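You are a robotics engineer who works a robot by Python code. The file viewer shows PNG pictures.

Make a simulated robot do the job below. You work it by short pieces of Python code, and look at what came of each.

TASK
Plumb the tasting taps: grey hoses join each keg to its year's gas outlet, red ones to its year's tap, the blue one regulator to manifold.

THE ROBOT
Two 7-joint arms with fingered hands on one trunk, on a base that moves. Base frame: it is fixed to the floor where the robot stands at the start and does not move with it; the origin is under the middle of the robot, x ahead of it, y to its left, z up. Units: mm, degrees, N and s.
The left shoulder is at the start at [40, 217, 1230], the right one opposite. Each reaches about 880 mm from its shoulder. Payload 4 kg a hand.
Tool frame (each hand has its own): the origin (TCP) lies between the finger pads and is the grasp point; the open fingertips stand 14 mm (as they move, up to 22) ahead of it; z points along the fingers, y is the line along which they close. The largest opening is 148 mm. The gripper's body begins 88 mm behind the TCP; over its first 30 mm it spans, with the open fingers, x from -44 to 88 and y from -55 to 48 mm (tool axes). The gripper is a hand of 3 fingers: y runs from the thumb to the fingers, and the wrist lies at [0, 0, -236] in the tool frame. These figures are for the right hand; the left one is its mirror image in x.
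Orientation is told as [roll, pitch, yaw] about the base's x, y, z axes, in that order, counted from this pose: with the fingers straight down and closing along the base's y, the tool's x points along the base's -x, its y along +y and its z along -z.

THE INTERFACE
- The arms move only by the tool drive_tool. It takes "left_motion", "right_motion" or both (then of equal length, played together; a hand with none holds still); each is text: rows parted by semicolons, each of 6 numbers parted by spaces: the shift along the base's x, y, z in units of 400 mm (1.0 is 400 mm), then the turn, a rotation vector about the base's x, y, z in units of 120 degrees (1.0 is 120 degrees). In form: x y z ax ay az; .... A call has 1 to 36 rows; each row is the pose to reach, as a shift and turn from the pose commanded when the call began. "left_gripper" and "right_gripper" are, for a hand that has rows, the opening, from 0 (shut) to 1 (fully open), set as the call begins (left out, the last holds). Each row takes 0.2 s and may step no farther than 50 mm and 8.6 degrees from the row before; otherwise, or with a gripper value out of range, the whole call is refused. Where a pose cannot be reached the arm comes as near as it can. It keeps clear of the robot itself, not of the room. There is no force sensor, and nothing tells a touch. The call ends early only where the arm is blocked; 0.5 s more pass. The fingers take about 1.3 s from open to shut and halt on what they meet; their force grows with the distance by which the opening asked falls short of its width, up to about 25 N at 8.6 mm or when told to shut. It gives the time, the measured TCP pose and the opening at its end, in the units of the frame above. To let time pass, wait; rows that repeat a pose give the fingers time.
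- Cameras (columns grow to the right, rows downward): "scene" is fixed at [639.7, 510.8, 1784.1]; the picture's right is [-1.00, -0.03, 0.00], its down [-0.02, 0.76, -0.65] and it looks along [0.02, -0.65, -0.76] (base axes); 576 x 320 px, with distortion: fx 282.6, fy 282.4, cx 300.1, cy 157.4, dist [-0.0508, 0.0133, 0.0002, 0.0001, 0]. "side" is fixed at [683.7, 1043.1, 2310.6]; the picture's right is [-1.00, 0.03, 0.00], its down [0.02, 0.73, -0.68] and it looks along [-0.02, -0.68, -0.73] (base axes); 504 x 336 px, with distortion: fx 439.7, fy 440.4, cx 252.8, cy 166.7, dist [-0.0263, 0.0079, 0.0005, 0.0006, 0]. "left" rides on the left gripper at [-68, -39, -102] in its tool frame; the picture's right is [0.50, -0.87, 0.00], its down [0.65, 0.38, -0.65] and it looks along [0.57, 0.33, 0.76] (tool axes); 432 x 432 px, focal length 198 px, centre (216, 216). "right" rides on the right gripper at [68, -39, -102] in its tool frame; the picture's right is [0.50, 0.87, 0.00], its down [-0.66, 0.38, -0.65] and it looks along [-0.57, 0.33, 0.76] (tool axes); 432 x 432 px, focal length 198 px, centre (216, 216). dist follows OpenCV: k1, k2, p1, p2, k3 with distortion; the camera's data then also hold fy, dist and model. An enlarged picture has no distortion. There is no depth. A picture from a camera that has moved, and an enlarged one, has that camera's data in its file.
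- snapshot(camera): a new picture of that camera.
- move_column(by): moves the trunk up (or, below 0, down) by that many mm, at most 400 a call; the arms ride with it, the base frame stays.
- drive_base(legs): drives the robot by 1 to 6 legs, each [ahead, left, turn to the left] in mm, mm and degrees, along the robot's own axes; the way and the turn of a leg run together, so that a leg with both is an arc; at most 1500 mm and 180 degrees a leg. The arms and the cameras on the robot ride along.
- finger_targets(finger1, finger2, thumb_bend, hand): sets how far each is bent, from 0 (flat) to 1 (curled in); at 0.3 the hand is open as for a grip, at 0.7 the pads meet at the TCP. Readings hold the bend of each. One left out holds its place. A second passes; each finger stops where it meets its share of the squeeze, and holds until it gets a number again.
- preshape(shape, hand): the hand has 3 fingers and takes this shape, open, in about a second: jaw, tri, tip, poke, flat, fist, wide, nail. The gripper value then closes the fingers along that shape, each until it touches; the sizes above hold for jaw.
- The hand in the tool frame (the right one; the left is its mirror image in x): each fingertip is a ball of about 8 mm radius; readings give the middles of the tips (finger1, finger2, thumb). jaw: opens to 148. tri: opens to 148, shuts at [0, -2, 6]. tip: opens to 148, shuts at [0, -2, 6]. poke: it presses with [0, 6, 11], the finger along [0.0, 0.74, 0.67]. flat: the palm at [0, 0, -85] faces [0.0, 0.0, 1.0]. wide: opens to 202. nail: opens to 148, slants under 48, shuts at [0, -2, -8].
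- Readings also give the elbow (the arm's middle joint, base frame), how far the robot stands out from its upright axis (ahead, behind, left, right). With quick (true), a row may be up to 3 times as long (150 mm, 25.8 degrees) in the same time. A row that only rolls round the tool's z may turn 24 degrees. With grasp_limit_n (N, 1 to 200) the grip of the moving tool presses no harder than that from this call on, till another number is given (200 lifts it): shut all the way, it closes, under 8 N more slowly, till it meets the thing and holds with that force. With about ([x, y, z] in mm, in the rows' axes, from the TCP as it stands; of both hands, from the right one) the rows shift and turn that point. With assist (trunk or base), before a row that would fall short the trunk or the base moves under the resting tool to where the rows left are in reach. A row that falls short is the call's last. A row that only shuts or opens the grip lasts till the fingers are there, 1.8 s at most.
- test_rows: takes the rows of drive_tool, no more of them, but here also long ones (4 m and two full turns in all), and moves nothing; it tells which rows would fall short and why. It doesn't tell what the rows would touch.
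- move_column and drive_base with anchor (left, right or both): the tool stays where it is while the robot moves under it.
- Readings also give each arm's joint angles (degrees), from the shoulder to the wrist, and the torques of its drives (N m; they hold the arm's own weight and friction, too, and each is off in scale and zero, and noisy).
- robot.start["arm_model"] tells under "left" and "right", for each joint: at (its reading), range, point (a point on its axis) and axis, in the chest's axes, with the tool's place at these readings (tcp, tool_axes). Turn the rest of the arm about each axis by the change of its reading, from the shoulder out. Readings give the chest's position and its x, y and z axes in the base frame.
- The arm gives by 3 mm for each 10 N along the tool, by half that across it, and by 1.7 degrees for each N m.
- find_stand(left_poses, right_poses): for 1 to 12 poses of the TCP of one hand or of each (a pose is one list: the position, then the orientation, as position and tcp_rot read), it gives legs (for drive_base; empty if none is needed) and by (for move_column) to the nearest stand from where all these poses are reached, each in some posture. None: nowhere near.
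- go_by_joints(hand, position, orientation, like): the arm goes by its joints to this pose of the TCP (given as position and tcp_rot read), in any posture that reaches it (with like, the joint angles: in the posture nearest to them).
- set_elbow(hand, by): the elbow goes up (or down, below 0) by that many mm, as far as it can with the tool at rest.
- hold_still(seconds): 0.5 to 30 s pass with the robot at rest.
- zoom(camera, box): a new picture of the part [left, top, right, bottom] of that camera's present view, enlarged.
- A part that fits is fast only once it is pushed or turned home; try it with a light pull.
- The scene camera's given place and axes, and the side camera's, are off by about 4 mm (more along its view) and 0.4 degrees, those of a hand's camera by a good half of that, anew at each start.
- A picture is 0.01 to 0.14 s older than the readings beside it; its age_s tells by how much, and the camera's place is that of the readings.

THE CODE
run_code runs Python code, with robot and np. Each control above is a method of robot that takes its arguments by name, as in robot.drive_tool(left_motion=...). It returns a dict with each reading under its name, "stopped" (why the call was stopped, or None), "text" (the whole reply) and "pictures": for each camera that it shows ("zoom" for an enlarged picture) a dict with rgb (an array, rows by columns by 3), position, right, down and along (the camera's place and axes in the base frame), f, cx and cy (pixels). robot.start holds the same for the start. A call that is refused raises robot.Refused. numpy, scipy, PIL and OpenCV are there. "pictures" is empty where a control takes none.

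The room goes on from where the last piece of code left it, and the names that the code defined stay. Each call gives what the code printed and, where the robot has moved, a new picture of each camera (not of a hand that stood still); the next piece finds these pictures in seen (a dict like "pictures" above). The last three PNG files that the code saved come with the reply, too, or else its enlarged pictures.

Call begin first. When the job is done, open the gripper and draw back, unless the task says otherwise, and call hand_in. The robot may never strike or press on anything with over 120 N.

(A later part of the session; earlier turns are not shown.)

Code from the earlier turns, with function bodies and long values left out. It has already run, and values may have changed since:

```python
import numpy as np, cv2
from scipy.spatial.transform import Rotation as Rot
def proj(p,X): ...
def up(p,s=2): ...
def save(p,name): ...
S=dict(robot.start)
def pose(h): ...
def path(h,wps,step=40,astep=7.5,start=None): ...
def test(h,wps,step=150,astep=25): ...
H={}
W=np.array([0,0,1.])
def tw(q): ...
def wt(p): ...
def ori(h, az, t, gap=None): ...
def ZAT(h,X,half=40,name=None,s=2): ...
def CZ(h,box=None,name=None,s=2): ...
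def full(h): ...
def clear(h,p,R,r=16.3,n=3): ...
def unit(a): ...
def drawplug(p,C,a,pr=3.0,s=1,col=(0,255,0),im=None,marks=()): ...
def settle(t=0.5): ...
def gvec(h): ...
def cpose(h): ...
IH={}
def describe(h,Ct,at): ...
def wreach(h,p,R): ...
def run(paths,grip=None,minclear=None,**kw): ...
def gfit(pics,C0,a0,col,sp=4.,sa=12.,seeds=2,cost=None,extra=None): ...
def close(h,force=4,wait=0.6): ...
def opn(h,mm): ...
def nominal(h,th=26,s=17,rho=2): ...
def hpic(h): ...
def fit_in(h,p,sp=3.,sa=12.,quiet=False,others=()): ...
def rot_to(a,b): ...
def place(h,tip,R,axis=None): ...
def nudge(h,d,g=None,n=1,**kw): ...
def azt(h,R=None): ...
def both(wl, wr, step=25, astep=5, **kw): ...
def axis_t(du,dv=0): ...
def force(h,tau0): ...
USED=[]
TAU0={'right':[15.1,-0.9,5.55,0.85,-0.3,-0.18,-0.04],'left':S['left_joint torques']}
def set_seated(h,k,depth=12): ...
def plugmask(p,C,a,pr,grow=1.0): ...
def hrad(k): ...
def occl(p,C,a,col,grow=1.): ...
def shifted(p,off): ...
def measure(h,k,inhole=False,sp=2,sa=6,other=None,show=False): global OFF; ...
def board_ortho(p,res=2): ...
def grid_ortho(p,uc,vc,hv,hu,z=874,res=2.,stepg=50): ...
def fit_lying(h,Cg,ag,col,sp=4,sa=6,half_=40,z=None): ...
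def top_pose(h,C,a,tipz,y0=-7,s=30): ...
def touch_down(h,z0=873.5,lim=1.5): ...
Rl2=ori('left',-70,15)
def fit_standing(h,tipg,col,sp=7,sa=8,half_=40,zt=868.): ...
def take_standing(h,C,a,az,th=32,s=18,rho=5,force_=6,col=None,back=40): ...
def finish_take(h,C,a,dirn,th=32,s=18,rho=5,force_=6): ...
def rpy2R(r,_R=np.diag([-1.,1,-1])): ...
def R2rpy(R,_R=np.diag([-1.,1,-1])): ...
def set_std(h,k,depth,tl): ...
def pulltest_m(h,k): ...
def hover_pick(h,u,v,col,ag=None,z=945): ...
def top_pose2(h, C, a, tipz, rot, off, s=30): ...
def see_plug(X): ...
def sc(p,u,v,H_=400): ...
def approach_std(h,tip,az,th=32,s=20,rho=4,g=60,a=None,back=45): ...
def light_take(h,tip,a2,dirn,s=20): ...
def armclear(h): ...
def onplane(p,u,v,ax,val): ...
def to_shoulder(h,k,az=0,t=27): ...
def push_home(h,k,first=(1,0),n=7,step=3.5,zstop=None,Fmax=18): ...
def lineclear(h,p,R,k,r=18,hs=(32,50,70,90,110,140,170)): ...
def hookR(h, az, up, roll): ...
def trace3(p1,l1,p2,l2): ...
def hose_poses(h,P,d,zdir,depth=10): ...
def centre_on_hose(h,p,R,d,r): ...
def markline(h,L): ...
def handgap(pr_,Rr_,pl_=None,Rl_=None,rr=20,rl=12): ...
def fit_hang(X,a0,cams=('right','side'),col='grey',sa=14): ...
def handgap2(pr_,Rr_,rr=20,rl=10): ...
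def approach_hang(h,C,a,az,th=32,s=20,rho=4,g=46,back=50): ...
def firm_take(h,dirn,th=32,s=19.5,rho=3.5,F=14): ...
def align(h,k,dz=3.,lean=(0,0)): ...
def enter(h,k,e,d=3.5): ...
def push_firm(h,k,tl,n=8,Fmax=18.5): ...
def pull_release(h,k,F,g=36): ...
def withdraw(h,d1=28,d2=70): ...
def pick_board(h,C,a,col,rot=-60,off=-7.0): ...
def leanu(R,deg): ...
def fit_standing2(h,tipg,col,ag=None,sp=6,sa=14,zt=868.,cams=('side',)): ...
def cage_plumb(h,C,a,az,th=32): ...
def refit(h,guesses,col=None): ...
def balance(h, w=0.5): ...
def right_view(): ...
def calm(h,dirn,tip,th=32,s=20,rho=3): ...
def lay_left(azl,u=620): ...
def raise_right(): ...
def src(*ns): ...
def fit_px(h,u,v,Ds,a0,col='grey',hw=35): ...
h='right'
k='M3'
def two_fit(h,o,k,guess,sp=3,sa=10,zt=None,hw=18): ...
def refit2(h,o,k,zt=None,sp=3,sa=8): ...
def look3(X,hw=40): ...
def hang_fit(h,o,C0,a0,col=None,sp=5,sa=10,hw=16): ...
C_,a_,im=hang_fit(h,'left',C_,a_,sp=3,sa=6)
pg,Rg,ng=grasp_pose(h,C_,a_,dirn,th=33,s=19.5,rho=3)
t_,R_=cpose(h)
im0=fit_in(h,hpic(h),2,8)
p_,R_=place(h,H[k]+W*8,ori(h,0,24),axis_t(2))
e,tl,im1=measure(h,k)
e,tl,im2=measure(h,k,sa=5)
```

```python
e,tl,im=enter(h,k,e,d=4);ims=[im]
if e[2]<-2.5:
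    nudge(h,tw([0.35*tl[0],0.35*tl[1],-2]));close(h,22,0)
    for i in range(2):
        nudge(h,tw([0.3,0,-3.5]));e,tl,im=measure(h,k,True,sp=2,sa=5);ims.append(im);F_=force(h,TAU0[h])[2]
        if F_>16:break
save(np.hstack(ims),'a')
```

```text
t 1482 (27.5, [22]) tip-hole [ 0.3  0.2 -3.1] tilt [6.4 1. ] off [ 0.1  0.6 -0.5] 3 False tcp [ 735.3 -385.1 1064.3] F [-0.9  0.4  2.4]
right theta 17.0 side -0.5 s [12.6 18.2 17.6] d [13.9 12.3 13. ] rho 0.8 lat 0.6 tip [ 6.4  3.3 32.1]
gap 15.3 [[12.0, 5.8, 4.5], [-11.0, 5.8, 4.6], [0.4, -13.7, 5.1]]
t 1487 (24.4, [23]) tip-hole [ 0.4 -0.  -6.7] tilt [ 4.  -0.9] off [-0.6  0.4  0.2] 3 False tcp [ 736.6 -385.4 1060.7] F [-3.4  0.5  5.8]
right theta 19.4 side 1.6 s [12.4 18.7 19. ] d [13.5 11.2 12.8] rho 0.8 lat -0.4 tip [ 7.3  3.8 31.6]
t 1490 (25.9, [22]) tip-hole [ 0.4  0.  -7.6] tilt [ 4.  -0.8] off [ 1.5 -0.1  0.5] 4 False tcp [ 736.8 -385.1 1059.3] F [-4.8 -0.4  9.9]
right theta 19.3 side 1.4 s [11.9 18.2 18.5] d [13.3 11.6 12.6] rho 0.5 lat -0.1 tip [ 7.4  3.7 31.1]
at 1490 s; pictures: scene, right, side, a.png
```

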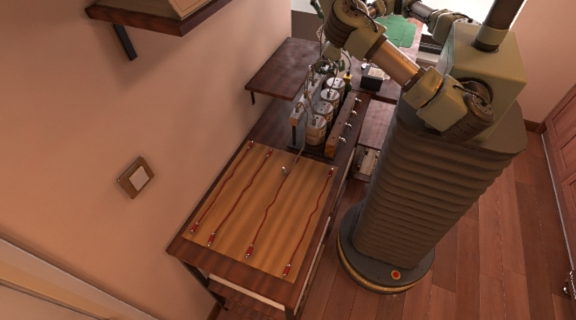

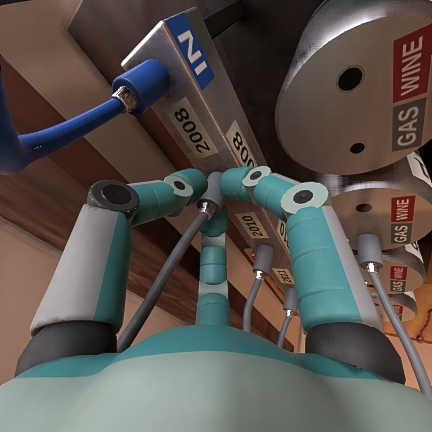

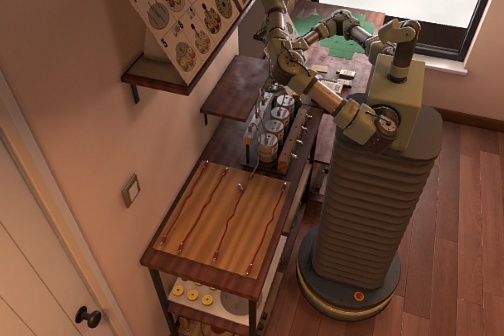

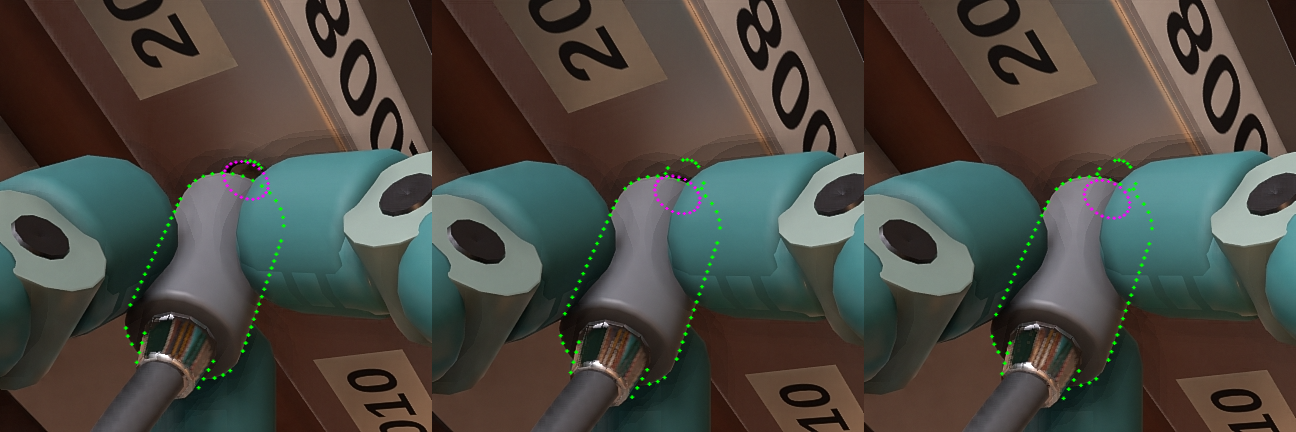

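```python
ims=[]
for i in range(4):
    nudge(h,tw([0.3,0,-3.5]));e,tl,im=measure(h,k,True,sp=2,sa=5);ims.append(im);F_=force(h,TAU0[h])[2]
    s1=float(-(np.array(S[h+'_fingertips'][0])-IH[h][0])@IH[h][1])
    if F_>18 or s1<9 or (e[2]<-11.5 and F_>14):break
save(np.hstack(ims[-3:]),'a')
```

```text
t 1494 (25.7, [23]) tip-hole [ 0.5  0.  -8.4] tilt [ 4.1 -0.9] off [1.6 0.6 0.6] 3 False tcp [ 737.1 -384.9 1058.1] F [-6.  -1.4 14. ]
right theta 19.4 side 1.5 s [11.6 17.8 18.2] d [13.1 11.8 12.5] rho 0.4 lat 0.0 tip [ 7.5  3.5 30.7]
t 1496 (24.8, [19]) tip-hole [  0.7   0.1 -12.4] tilt [ 4.1 -0.2] off [-0.1 -0.7  0.3] 4 False tcp [ 737.6 -385.  1053.9] F [-6.2 -1.6 14. ]
right theta 19.3 side 0.9 s [11.3 17.4 18. ] d [12.8 12.1 12.5] rho 0.1 lat 0.2 tip [ 7.5  3.7 30.4]
t 1499 (24.0, [19]) tip-hole [  1.    0.3 -12. ] tilt [5.4 1.1] off [ 1.2 -0.2  1.6] 3 False tcp [ 737.3 -385.  1053.6] F [-6.4 -0.2 17.9]
right theta 18.2 side -0.5 s [10.9 16.4 17.5] d [12.9 12.4 12.1] rho 0.2 lat 0.5 tip [ 6.8  3.6 29.9]
at 1499 s; pictures: scene, right, side, a.png
```

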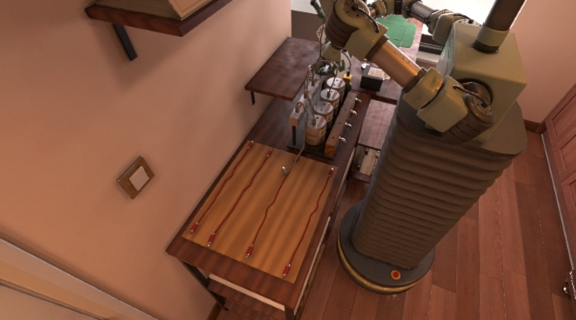

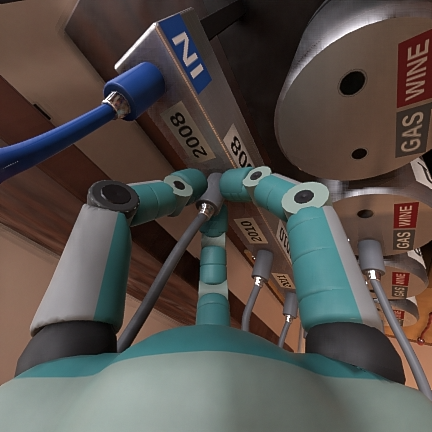

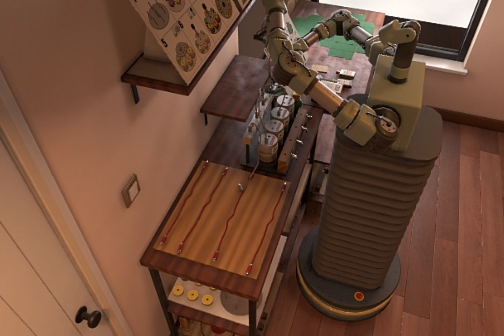

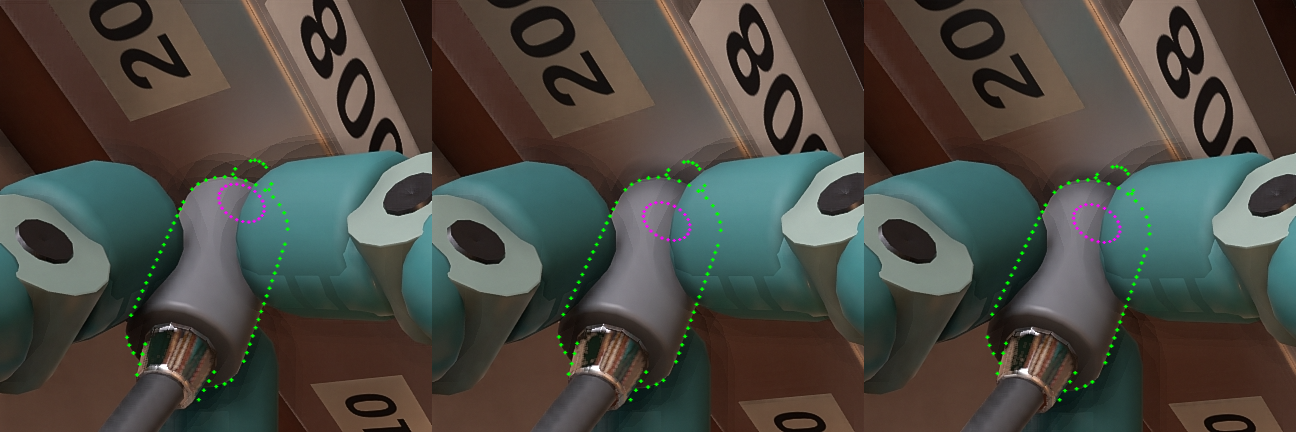

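```python
nudge(h,tw([-2.0,0,F_*0.55]),n=2);z0=cpose(h)[0][2];print('unloaded',force(h,TAU0[h]))
for i in range(3):
    nudge(h,[0,0,2.5]);Fz=force(h,TAU0[h])[2];print('pull',round(cpose(h)[0][2]-z0,1),Fz)
    if Fz<-6:break
nudge(h,tw([-1,0,min(0,Fz*0.5)]));opn(h,25);set_seated(h,k);e,tl,im=measure(h,k,True,sp=2,sa=4);save(im,'a')
```

```text
unloaded [-0.9  1.3  1.5]
pull 0.5 -3.1
pull 2.2 -9.5
t 1507 (37.3, [44]) tip-hole [  0.5   0.6 -12.2] tilt [2.9 1.6] off [ 0.2 -0.4  0.1] 3 False tcp [ 737.4 -385.7 1054.7] F [0.2 0.1 0.3]
right theta 20.4 side -0.9 s [ 8.8 18.7 17.7] d [19.2 19.1 19.3] rho 0.6 lat -0.1 tip [ 7.3  4.8 30.9]
at 1508 s; pictures: scene, right, side, a.png
```

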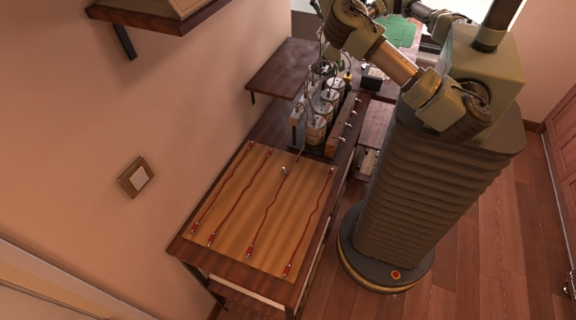

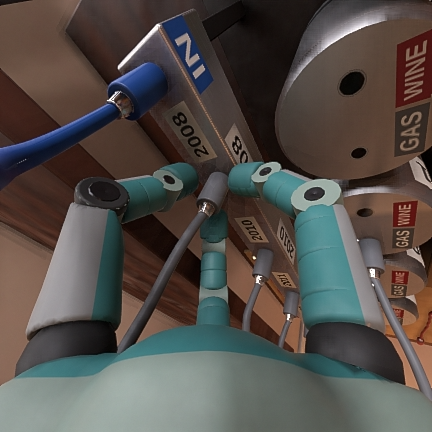

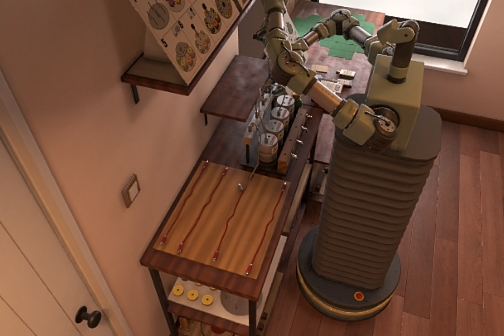

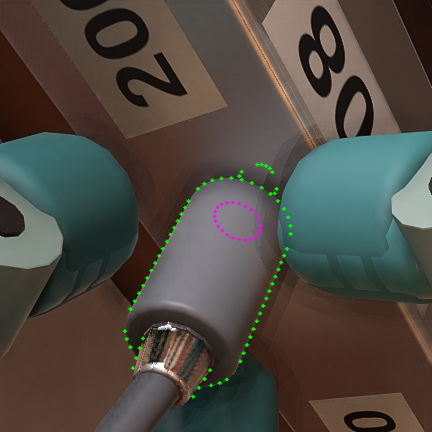

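```python
USED.append('M3');t_,R_=cpose(h)
run({h:path(h,[(t_+tw([-10,0,14]),None)],8,5)});run({h:path(h,[(t_+tw([-35,0,50]),None),(t_+tw([-90,-5,115]),None),(tw([560,-400,1200]),ori('right',30,30))],16,5)},grip={h:34/148})
settle(1);save(up(full('right')),'a');save(up(full('left')),'b')
```

```text
Traceback (most recent call last):
  File "code329", line 3, in <module>
    run({h:path(h,[(t_+tw([-10,0,14]),None)],8,5)});run({h:path(h,[(t_+tw([-35,0,50]),None),(t_+tw([-90,-5,115]),None),(tw([560,-400,1200]),ori('right',30,30))],16,5)},grip={h:34/148})
                                                    ~~~^^^^^^^^^^^^^^^^^^^^^^^^^^^^^^^^^^^^^^^^^^^^^^^^^^^^^^^^^^^^^^^^^^^^^^^^^^^^^^^^^^^^^^^^^^^^^^^^^^^^^^^^^^^^^^^^^^^^^^^^^^^^^^^^^
  File "code49", line 9, in run
    return _run0(paths,grip,**kw)
  File "code47", line 14, in run
    if r['stopped'] or msg: raise Short(str(r['stopped'])+' '+' '.join(msg)+' '+str({h:(wt(pose(h)[0]).round(),S[h+'_joint angles']) for h in paths}))
                            ^^^^^^^^^^^^^^^^^^^^^^^^^^^^^^^^^^^^^^^^^^^^^^^^^^^^^^^^^^^^^^^^^^^^^^^^^^^^^^^^^^^^^^^^^^^^^^^^^^^^^^^^^^^^^^^^^^^^^^^^^^
Short: None right hand out of reach, approached as far as the arm can: row 16 (row 16: joint 4 at its end (1 is at the shoulder); short by 15.0 mm and 4.0 degrees) {'right': (array([ 574., -400., 1196.]), [106.8, 78.2, -90.7, 144.4, -120.5, 88.6, 77.1])}
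at 1515 s; pictures: scene, right, side
```

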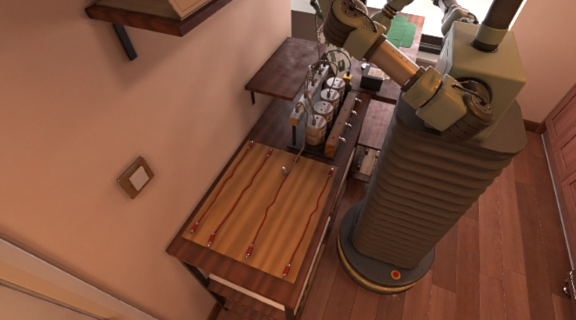

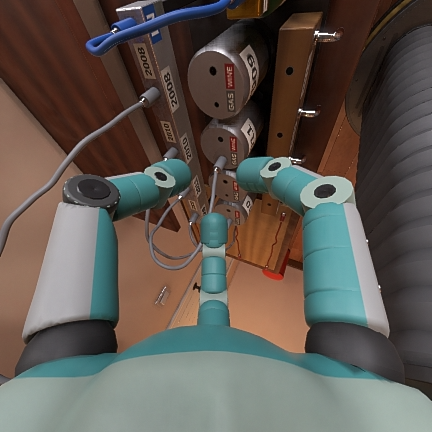

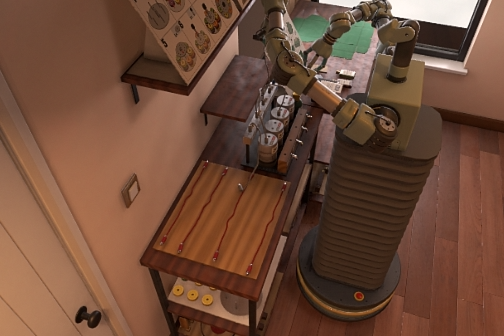

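```python
fl_=CZ('left',[60,0,330,270],None,s=1);fr_=CZ('right',[100,100,290,290],None,s=1)
fl_=up(fl_);fr_=up(fr_);save(fl_,'a');save(fr_,'b');ps_=up(CZ('scene',[285,50,375,140],None,s=1));save(ps_,'c')
```

```text
at 1515 s; pictures: a.png, b.png, c.png
```

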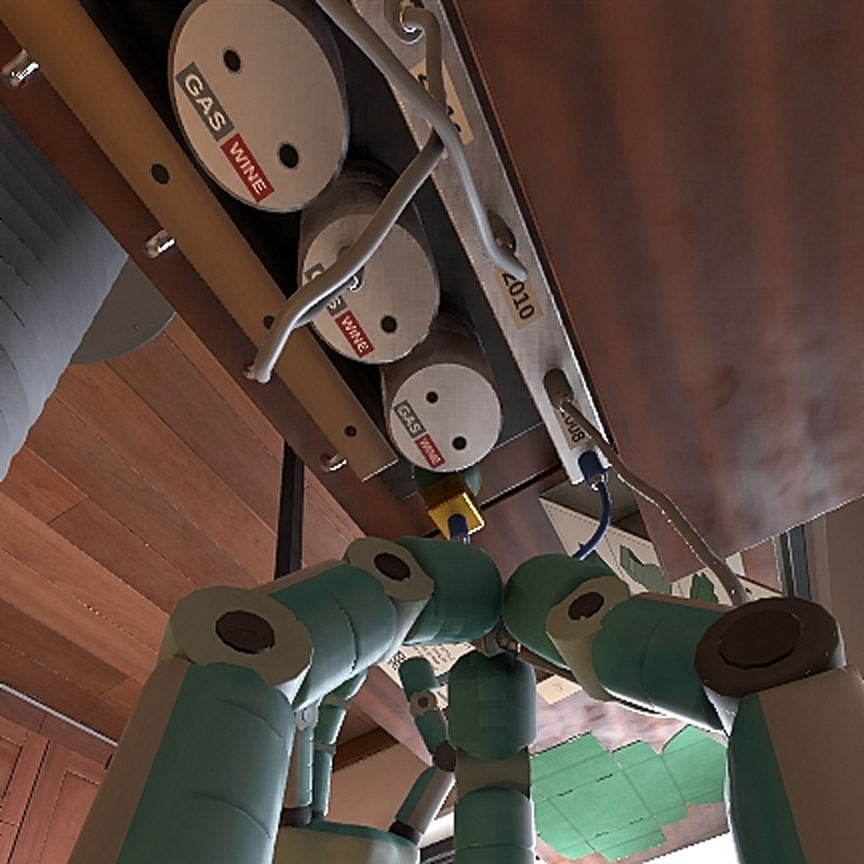

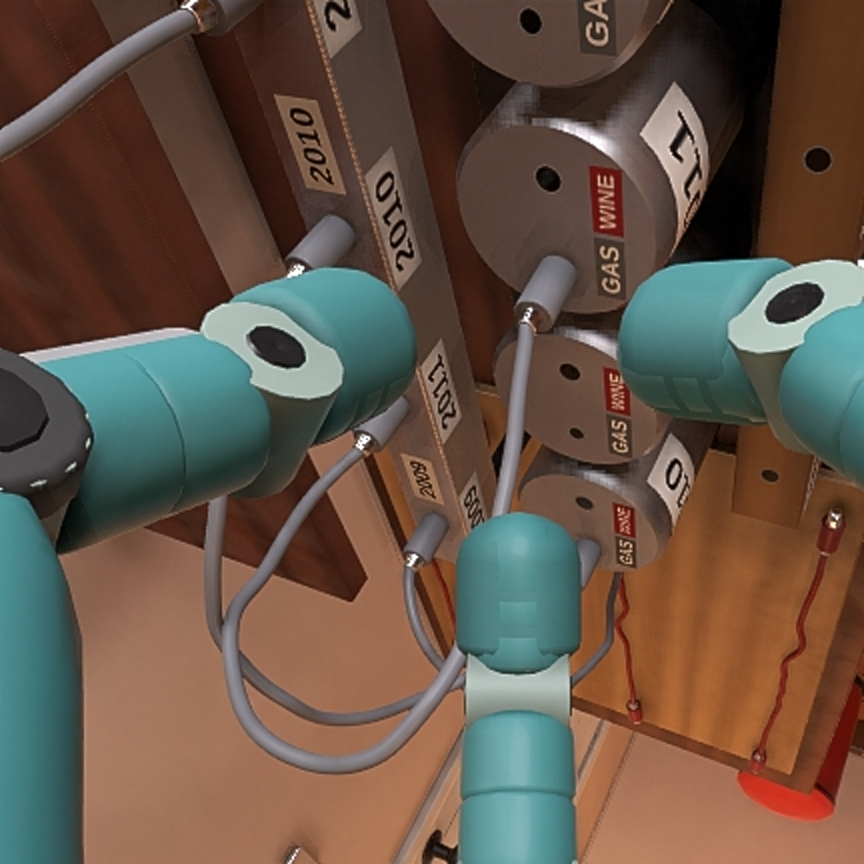

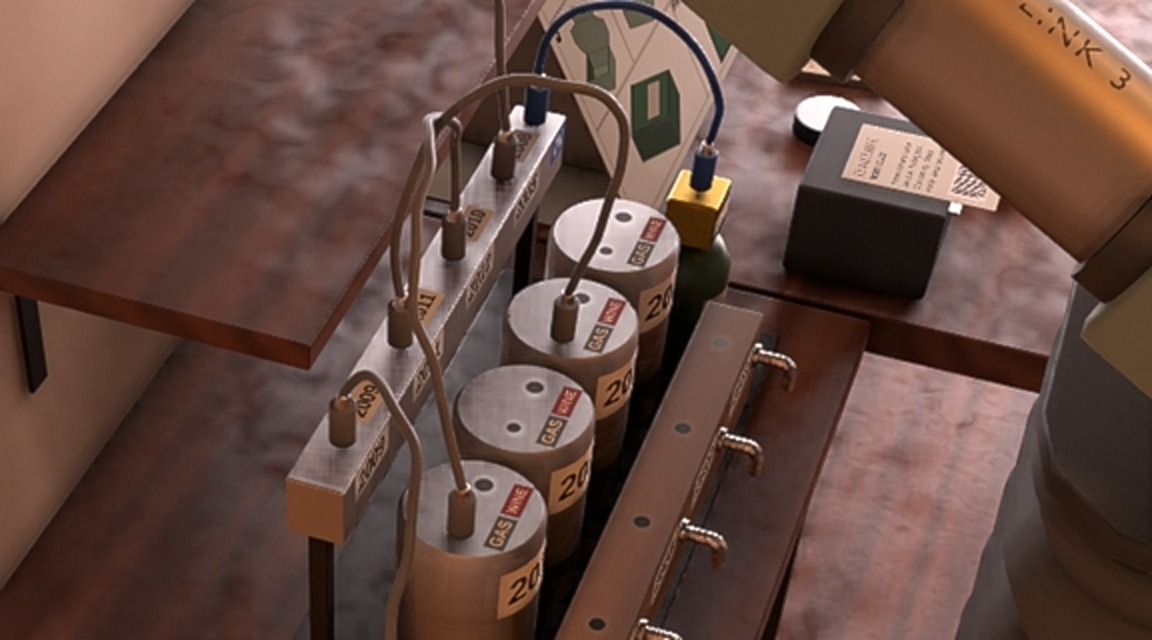

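```python
settle(0.5);print(S['left_fingertips'],S['left_finger_gap'],wt(cpose('left')[0]))
save(up(CZ('left',[180,160,260,240],None,s=1)),'a')
Xl=pose('left')[0]-W*20;print(proj(full('right'),Xl),proj(full('scene'),Xl),proj(full('side'),Xl))
pd_=ZAT('side',Xl,24,None,s=1);ps_=ZAT('scene',Xl,24,None,s=1);save(np.hstack([cv2.resize(p['rgb'],(p['rgb'].shape[1]*500//p['rgb'].shape[0],500)) for p in (pd_,ps_)]),'c')
```

```text
[[-9.3, 2.1, 4.1], [11.6, 9.2, 5.2], [-0.1, -9.6, 5.0]] 9.0 [ 698.50921426 -255.00815079 1362.58012608]
[ 67.81988188 358.78170325] [324.37166417  20.75830993] [271.77721441  51.73231567]
at 1515 s; pictures: scene, side, a.png, c.png
```

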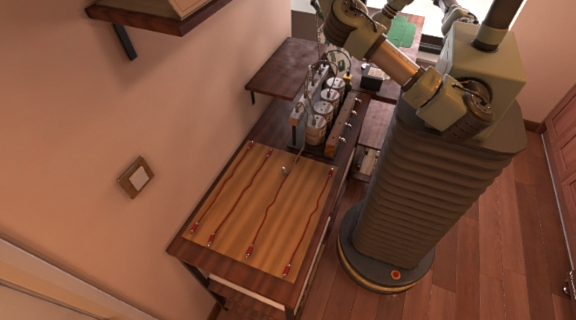

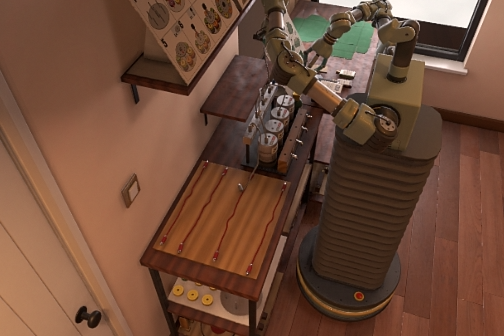

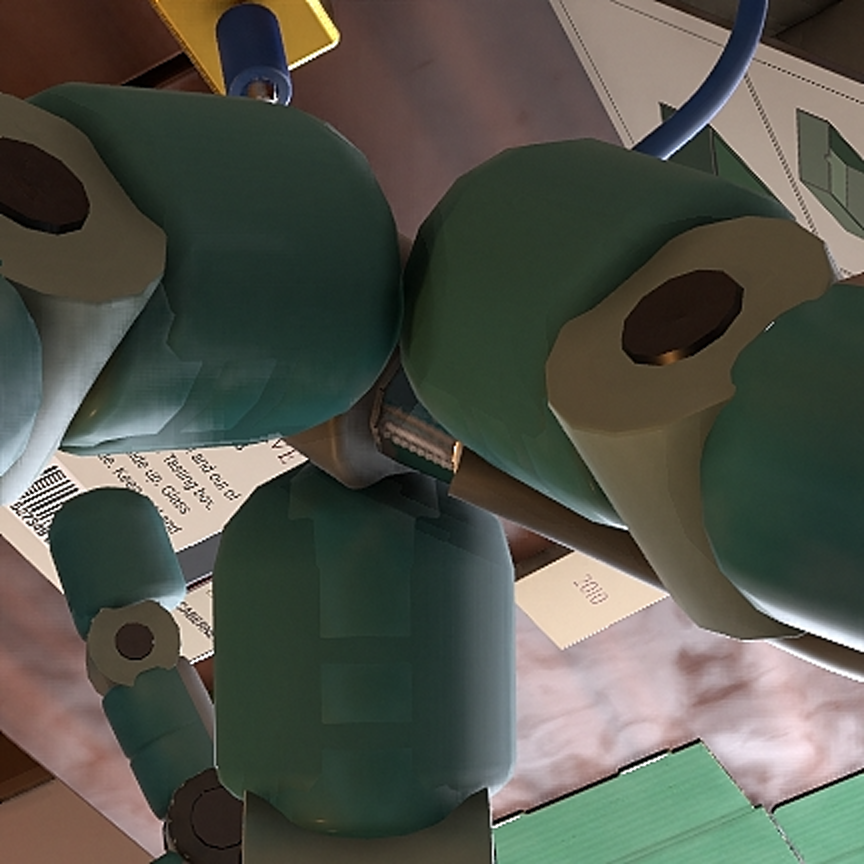

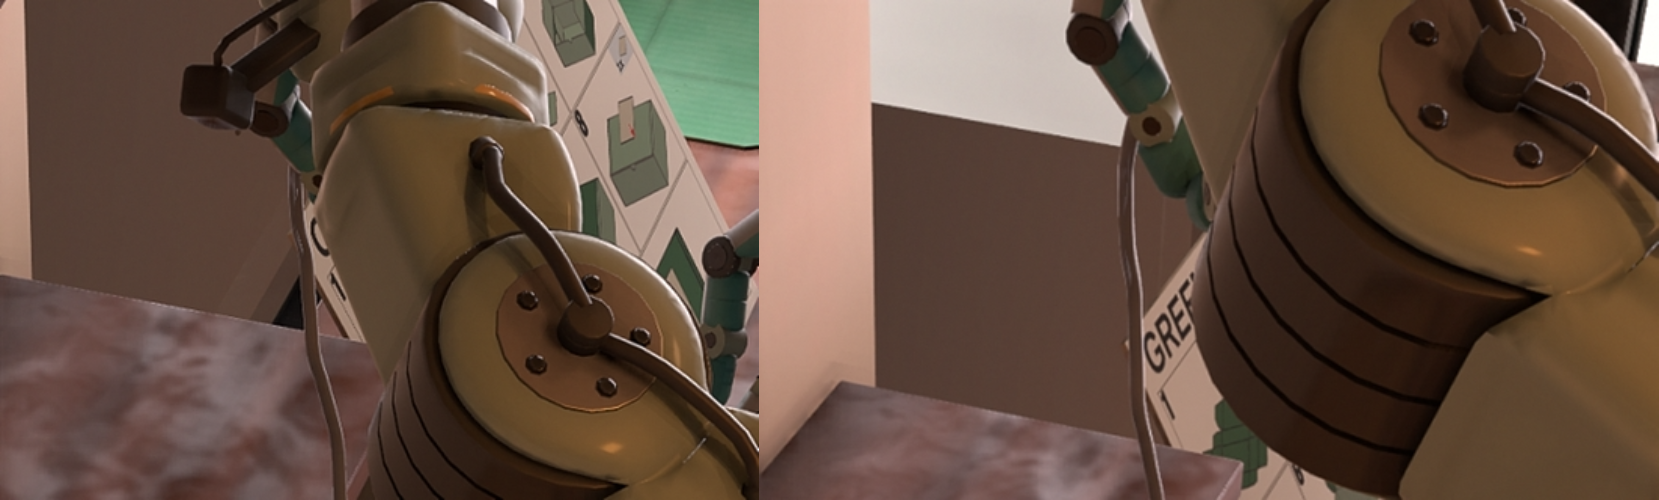

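```python
pr,Rr=tw([600,-400,1235]),ori('right',62,68);pl,Rl=tw([680,-245,1315]),ori('left',-52,25)
print(test('right',[(tw([595,-410,1220]),ori('right',45,45)),(pr,Rr)]),clear('right',pr,Rr,r=25),wreach('right',pr,Rr),handgap(pr,Rr,pl,Rl,25,16))
both([(tw([690,-250,1335]),None),(pl,Rl)],[(tw([595,-410,1220]),ori('right',45,45)),(pr,Rr)],step=12,astep=5)
print(S['left_fingertips']);save(up(ZAT('right',pl-15*W,45,None,s=1)),'a');save(CZ('left',[180,160,260,240],None,s=1),'b')
```

```text
every row is in reach
right fingertips at the last pose, as now bent (base frame): [[423.0, -584.0, 1210.0], [419.0, -557.0, 1244.0], [448.0, -590.0, 1244.0]] [('card', 107.6), ('shelf', 183.6), ('keg3', 188.9)] 363.9585944121565 144
[[-9.3, 2.1, 4.1], [11.6, 9.2, 5.2], [-0.1, -9.6, 5.0]]
at 1518 s; pictures: scene, right, left, side, a.png, b.png
```

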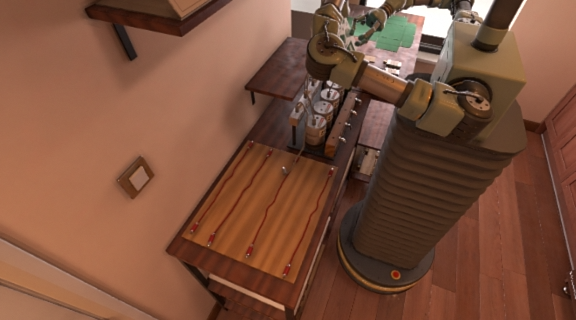

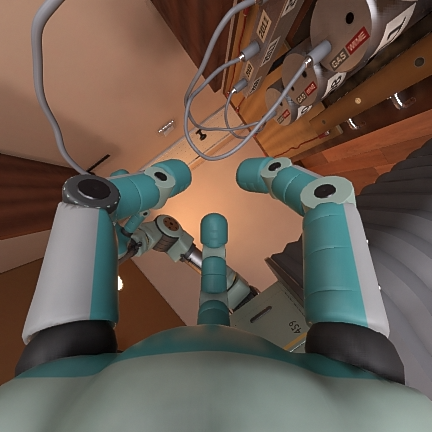

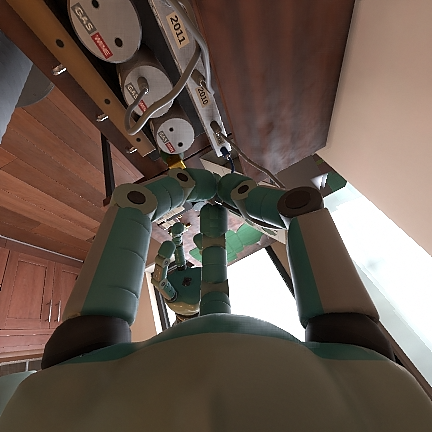

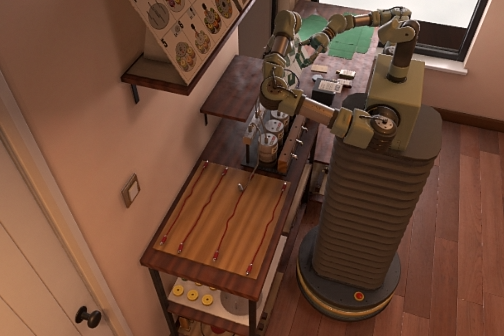

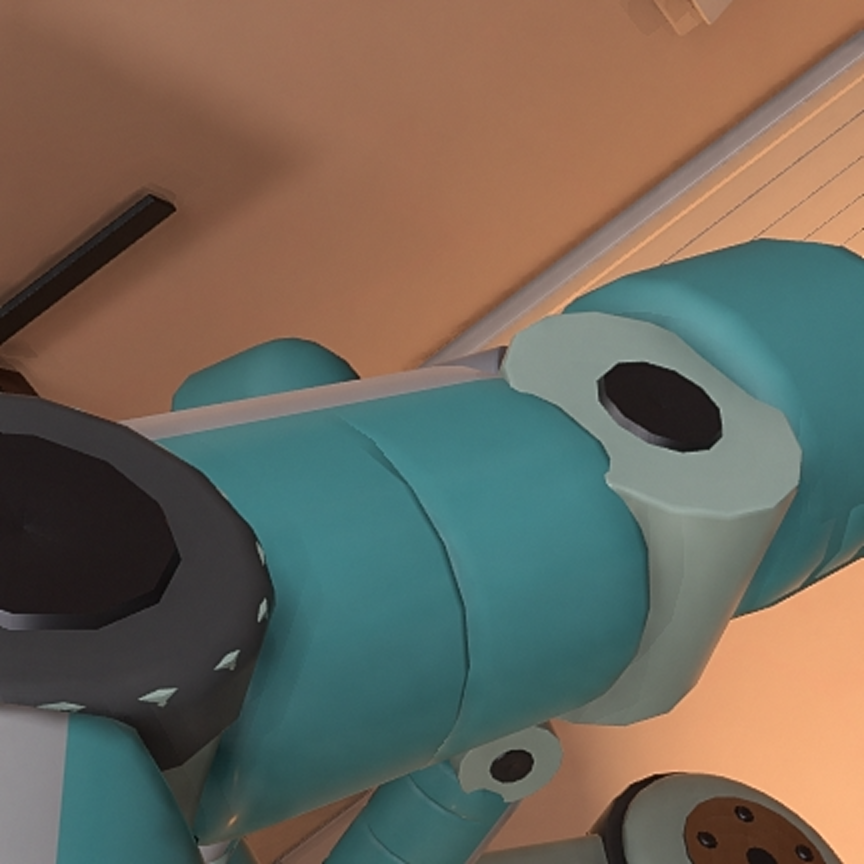

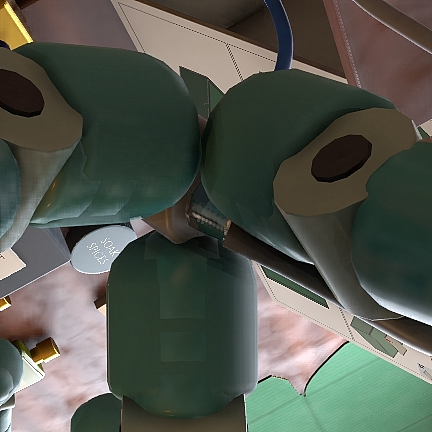

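```python
run({'right':path('right',[(tw([595,-400,1250]),ori('right',58,88))],12,5)},grip={'right':90/148});settle(0.5)
Xl=pose('left')[0]+14*pose('left')[1][:,2];pr_=up(ZAT('right',Xl,30,None,s=1));save(pr_,'a')
```

```text
at 1520 s; pictures: scene, right, side, a.png
```

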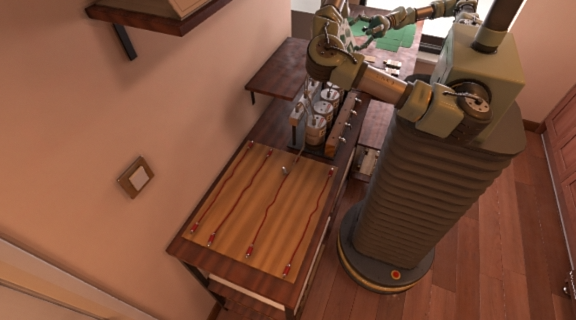

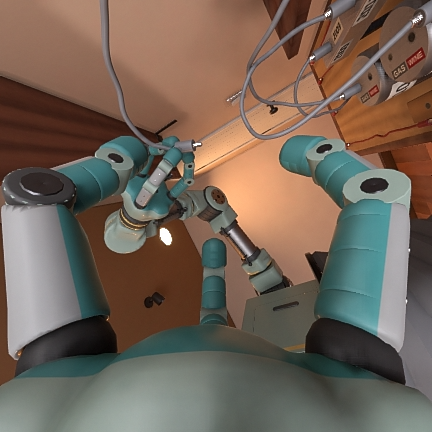

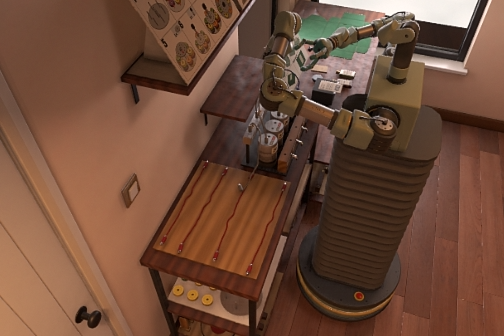

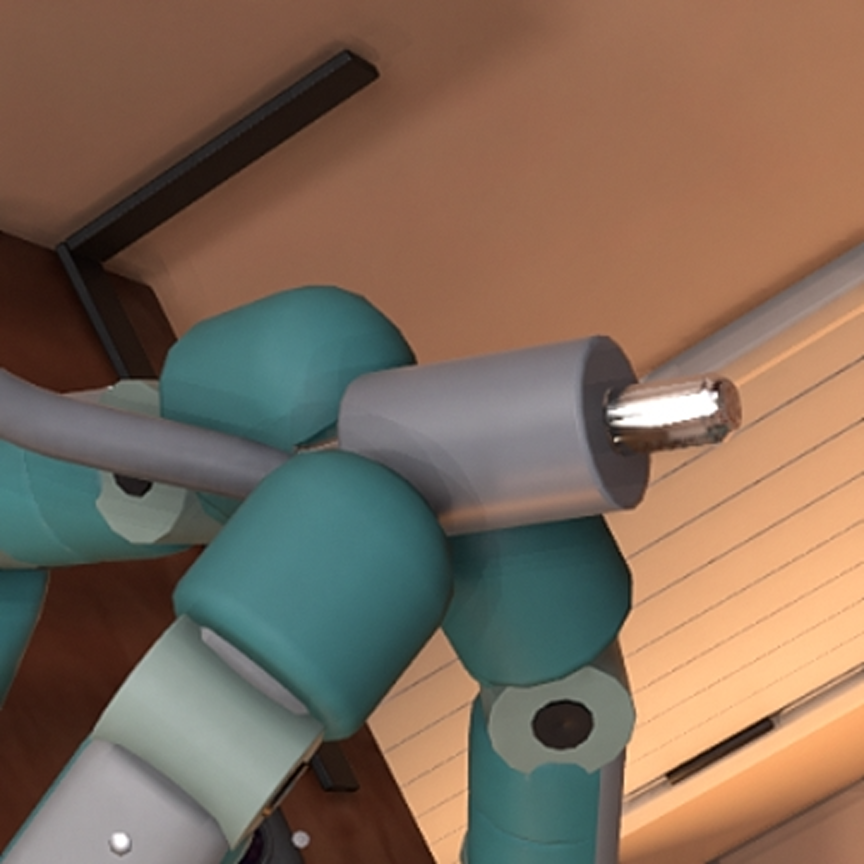

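```python
tl_,Rl_=cpose('left');g_=gvec('left');m_=np.cross([0,0,1],g_)
pr1=ZAT('right',Xl,30,None,s=1);pl1=hpic('left');best=None
for th,sd in [(55,0),(50,-15),(60,15)]:
    a=unit(np.array([0,0,1.])*np.cos(np.radians(th))-g_*np.sin(np.radians(th))+m_*np.tan(np.radians(sd)));Ct=np.array([0,0,8.])+4*g_+25*a
    C1,a1,n_=gfit([pr1],tl_+Rl_@Ct,Rl_@a,'grey',4,12);print(n_,wt(C1).round(1),wt(a1).round(2))
    if best is None or n_[0]>best[0]:best=(n_[0],C1,a1)
C_,a_=best[1:];IH['left']=(Rl_.T@(C_-tl_),Rl_.T@a_);describe('left',*IH['left'])
save(np.hstack([drawplug(pr1,C_,a_,3),drawplug(pl1,C_,a_,3)]),'a')
```

```text
(33.4, [30]) [ 678.  -238.5 1285.9] [-0.2   0.57 -0.79]
(33.0, [31]) [ 678.4 -236.9 1286.2] [-0.22  0.53 -0.82]
(30.6, [39]) [ 675.2 -248.6 1283.5] [-0.36 -0.02 -0.93]
left theta 60.9 side -11.3 s [14.2 30.1 25.3] d [12.  11.1 11.6] rho 10.9 lat 3.8 tip [-26.    9.4  27.2]
at 1520 s; pictures: a.png
```

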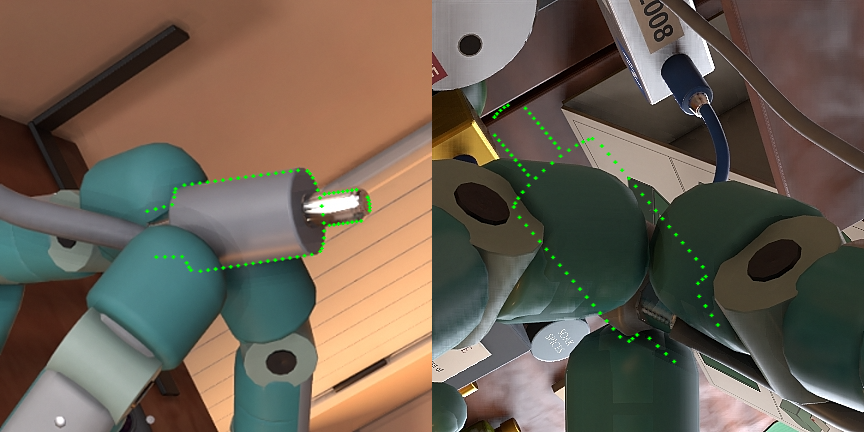

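```python
best=None
for aw in [(-0.42,-0.3,-0.85),(-0.45,-0.15,-0.88),(-0.4,-0.42,-0.8)]:
    a=unit(tw(aw));C0=tl_+Rl_@[0,0,9.]+26*a
    C1,a1,n_=gfit([pr1,pl1],C0,a,'grey',4,8);print(n_,wt(C1).round(1),wt(a1).round(2))
    if best is None or n_[0]>best[0]:best=(n_[0],C1,a1)
C_,a_=best[1:];IH['left']=(Rl_.T@(C_-tl_),Rl_.T@a_);describe('left',*IH['left'])
save(np.hstack([drawplug(pr1,C_,a_,3),drawplug(pl1,C_,a_,3)]),'a')
```

```text
(40.6, [37, 4]) [ 674.5 -251.4 1283. ] [-0.37 -0.05 -0.93]
(41.9, [34, 6]) [ 675.6 -247.8 1284. ] [-0.37 -0.06 -0.93]
(38.8, [35, 8]) [ 672.7 -258.2 1281.7] [-0.39 -0.38 -0.84]
left theta 36.1 side 19.2 s [20.2 22.8 29.8] d [10.7 17.3  4.2] rho 1.8 lat -3.4 tip [-12.2  17.4  34.9]
at 1520 s; pictures: a.png
```

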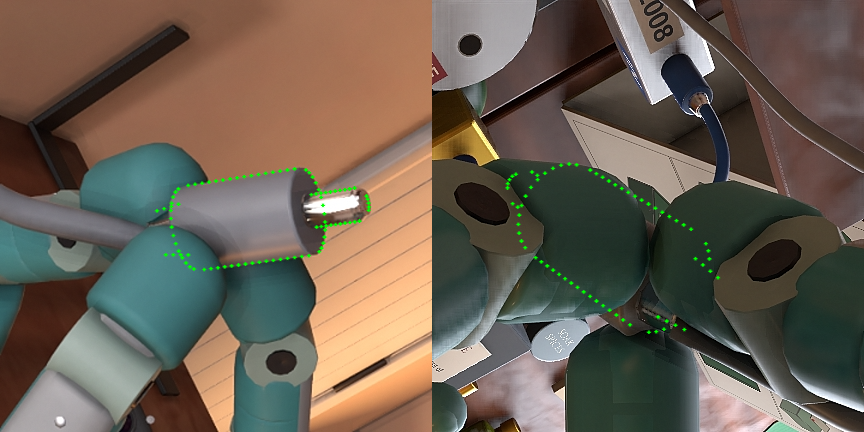

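```python
LG3=trace3(fr_,[(530,325),(515,420),(503,510),(455,665),(410,730),(340,765),(270,745),(232,680),(232,620),(270,560),(310,495),(355,450)],ps_,[(567,295),(600,240),(622,160),(620,110),(590,88),(530,78),(470,100),(435,145),(405,200),(395,260),(402,300)])
print();LG1=trace3(fr_,[(217,500),(213,600),(240,665),(300,708),(360,718),(420,703),(465,682)],ps_,[(455,210),(457,140),(445,118),(428,125),(430,165),(416,220),(414,300),(435,370),(452,440),(462,490)])
def in_frame(p,t,R):
    q=dict(p);q['position']=R.T@(np.array(p['position'])-t)
    for k_ in ('right','down','along'):q[k_]=R.T@np.array(p[k_])
    return q
views=[in_frame(pr1,tl_,Rl_)]
Rl=Rot.from_rotvec(np.radians(12)*W).as_matrix()@rot_to(a_,-W)@Rl_;print(azt('left',Rl),wt(Rl[:,2]).round(2))
run({'left':path('left',[(tw([660,-215,1300]),Rl)],10,4)},grip=None)
run({'right':path('right',[(tw([560,-345,1235]),ori('right',35,80))],12,5)});settle(0.5)
tl2,Rl2=cpose('left');pr2=ZAT('right',tl2+Rl2@(IH['left'][0]-8*IH['left'][1]),30,None,s=1);save(up(pr2),'a');print(S['left_fingertips'])
```

```text
[ 547. -462. 1233.] 0.1 25
[ 546. -459. 1237.] 0.0 26
[ 546. -456. 1241.] 0.1 27
[ 545. -451. 1249.] 0.3 29
[ 545. -455. 1254.] 0.3 32
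[ 545. -459. 1258.] 0.0 34
[ 546. -463. 1259.] 0.4 35
[ 546. -468. 1259.] 0.0 36
[ 546. -470. 1258.] 0.2 36
[ 546. -471. 1256.] 1.0 36
[ 545. -473. 1255.] 1.8 36
[ 545. -475. 1254.] 2.6 36

[ 640. -367. 1201.] 0.2 123
[ 638. -351. 1212.] 2.6 123
[ 634. -337. 1219.] 1.5 123
[ 627. -322. 1219.] 0.4 126
[ 619. -309. 1212.] 0.4 133
[ 611. -302. 1202.] 0.3 140
[ 605. -298. 1191.] 0.2 146
(np.float64(-51.6), np.float64(33.8), np.float64(23.3)) [ 0.63 -0.16 -0.76]
Traceback (most recent call last):
  File "code336", line 11, in <module>
    run({'right':path('right',[(tw([560,-345,1235]),ori('right',35,80))],12,5)});settle(0.5)
    ~~~^^^^^^^^^^^^^^^^^^^^^^^^^^^^^^^^^^^^^^^^^^^^^^^^^^^^^^^^^^^^^^^^^^^^^^^^^
  File "code49", line 9, in run
    return _run0(paths,grip,**kw)
  File "code47", line 14, in run
    if r['stopped'] or msg: raise Short(str(r['stopped'])+' '+' '.join(msg)+' '+str({h:(wt(pose(h)[0]).round(),S[h+'_joint angles']) for h in paths}))
                            ^^^^^^^^^^^^^^^^^^^^^^^^^^^^^^^^^^^^^^^^^^^^^^^^^^^^^^^^^^^^^^^^^^^^^^^^^^^^^^^^^^^^^^^^^^^^^^^^^^^^^^^^^^^^^^^^^^^^^^^^^^
Short: None right hand out of reach, approached as far as the arm can: row 4 (row 4: joint 4 at its end (1 is at the shoulder); short by 7.0 mm and 2.0 degrees) {'right': (array([ 578., -371., 1243.]), [102.0, 101.8, -116.4, 144.5, 4.3, 0.4, -47.8])}
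at 1525 s; pictures: scene, right, left, side
```

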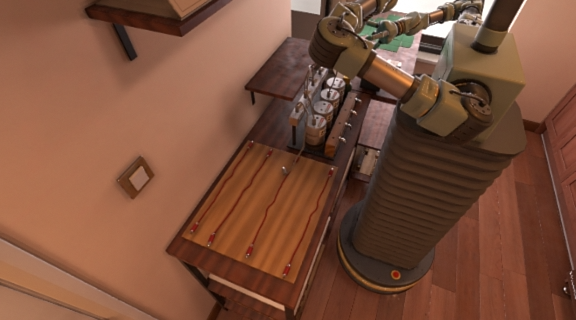

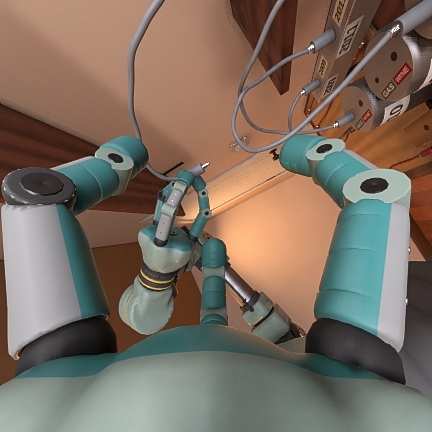

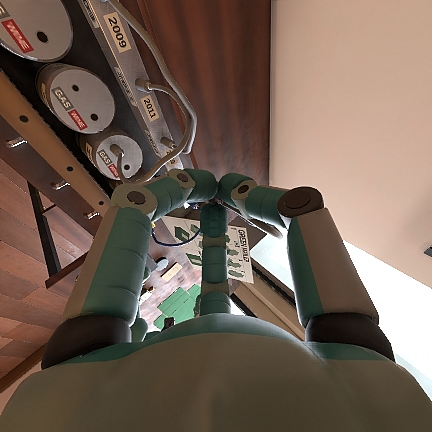

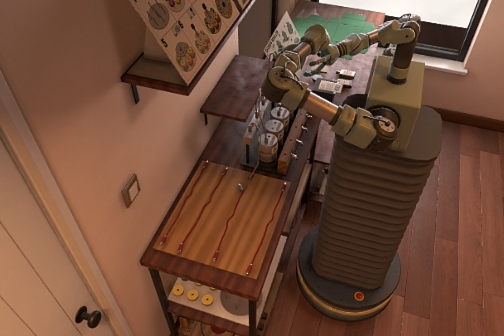

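```python
settle(0.5);tl2,Rl2=cpose('left');pr2=ZAT('right',tl2+Rl2@(IH['left'][0]-8*IH['left'][1]),28,None,s=1);print(S['left_fingertips'])
views=views[:1]+[in_frame(pr2,tl2,Rl2)]
Ct,at,n_=gfit(views,*IH['left'],'grey',4,12,seeds=3);print(n_);IH['left']=(Ct,at);describe('left',Ct,at);print(wt(Rl2@at).round(2))
pl1=hpic('left');save(np.hstack([drawplug(v,Ct,at,3) for v in views]+[drawplug(in_frame(pl1,tl2,Rl2),Ct,at,3)]),'a')
LG3=trace3(fr_,[(530,325),(515,420),(503,510),(455,665),(410,730),(340,765),(270,745),(232,680),(232,620),(270,560),(310,495),(355,450)],fl_,[(353,283),(310,310),(275,345),(260,378),(285,320),(350,255),(400,195),(440,140),(438,60),(430,15),(408,18)])
print();LG1=trace3(fr_,[(217,500),(213,600),(240,665),(300,708),(360,718),(420,703)],fl_,[(510,245),(522,272),(495,250),(465,180),(440,120),(390,70),(330,10),(290,-30)])
```

```text
[[-9.8, 3.1, 4.2], [11.6, 9.2, 5.2], [-0.1, -9.6, 5.0]]
(65.6, [37, 42])
left theta 36.1 side 18.8 s [21.1 23.9 30.7] d [12.3 15.4  5.7] rho 3.6 lat -1.8 tip [-10.4  18.5  36. ]
[ 0.    0.01 -1.  ]
[ 659. -272. 1043.] 0.1 1
[ 649. -262. 1080.] 0.1 13
[ 639. -254. 1113.] 0.2 27
[ 632. -246. 1168.] 0.1 52
[ 637. -240. 1190.] 0.1 56
[ 657. -228. 1206.] 0.2 77
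[ 686. -222. 1207.] 0.1 97
[ 716. -217. 1191.] 0.1 124
[ 732. -217. 1170.] 0.1 140
[ 740. -208. 1138.] 0.0 156
[ 745. -205. 1102.] 0.0 167
[ 744. -199. 1069.] 0.0 192

[ 735. -260. 1146.] 0.1 42
[ 734. -230. 1170.] 0.1 60
[ 729. -200. 1180.] 0.1 92
[ 714. -169. 1178.] 0.0 132
[ 703. -161. 1168.] 9.7 139
[ 694. -158. 1150.] 18.7 139
at 1526 s; pictures: scene, side, a.png
```

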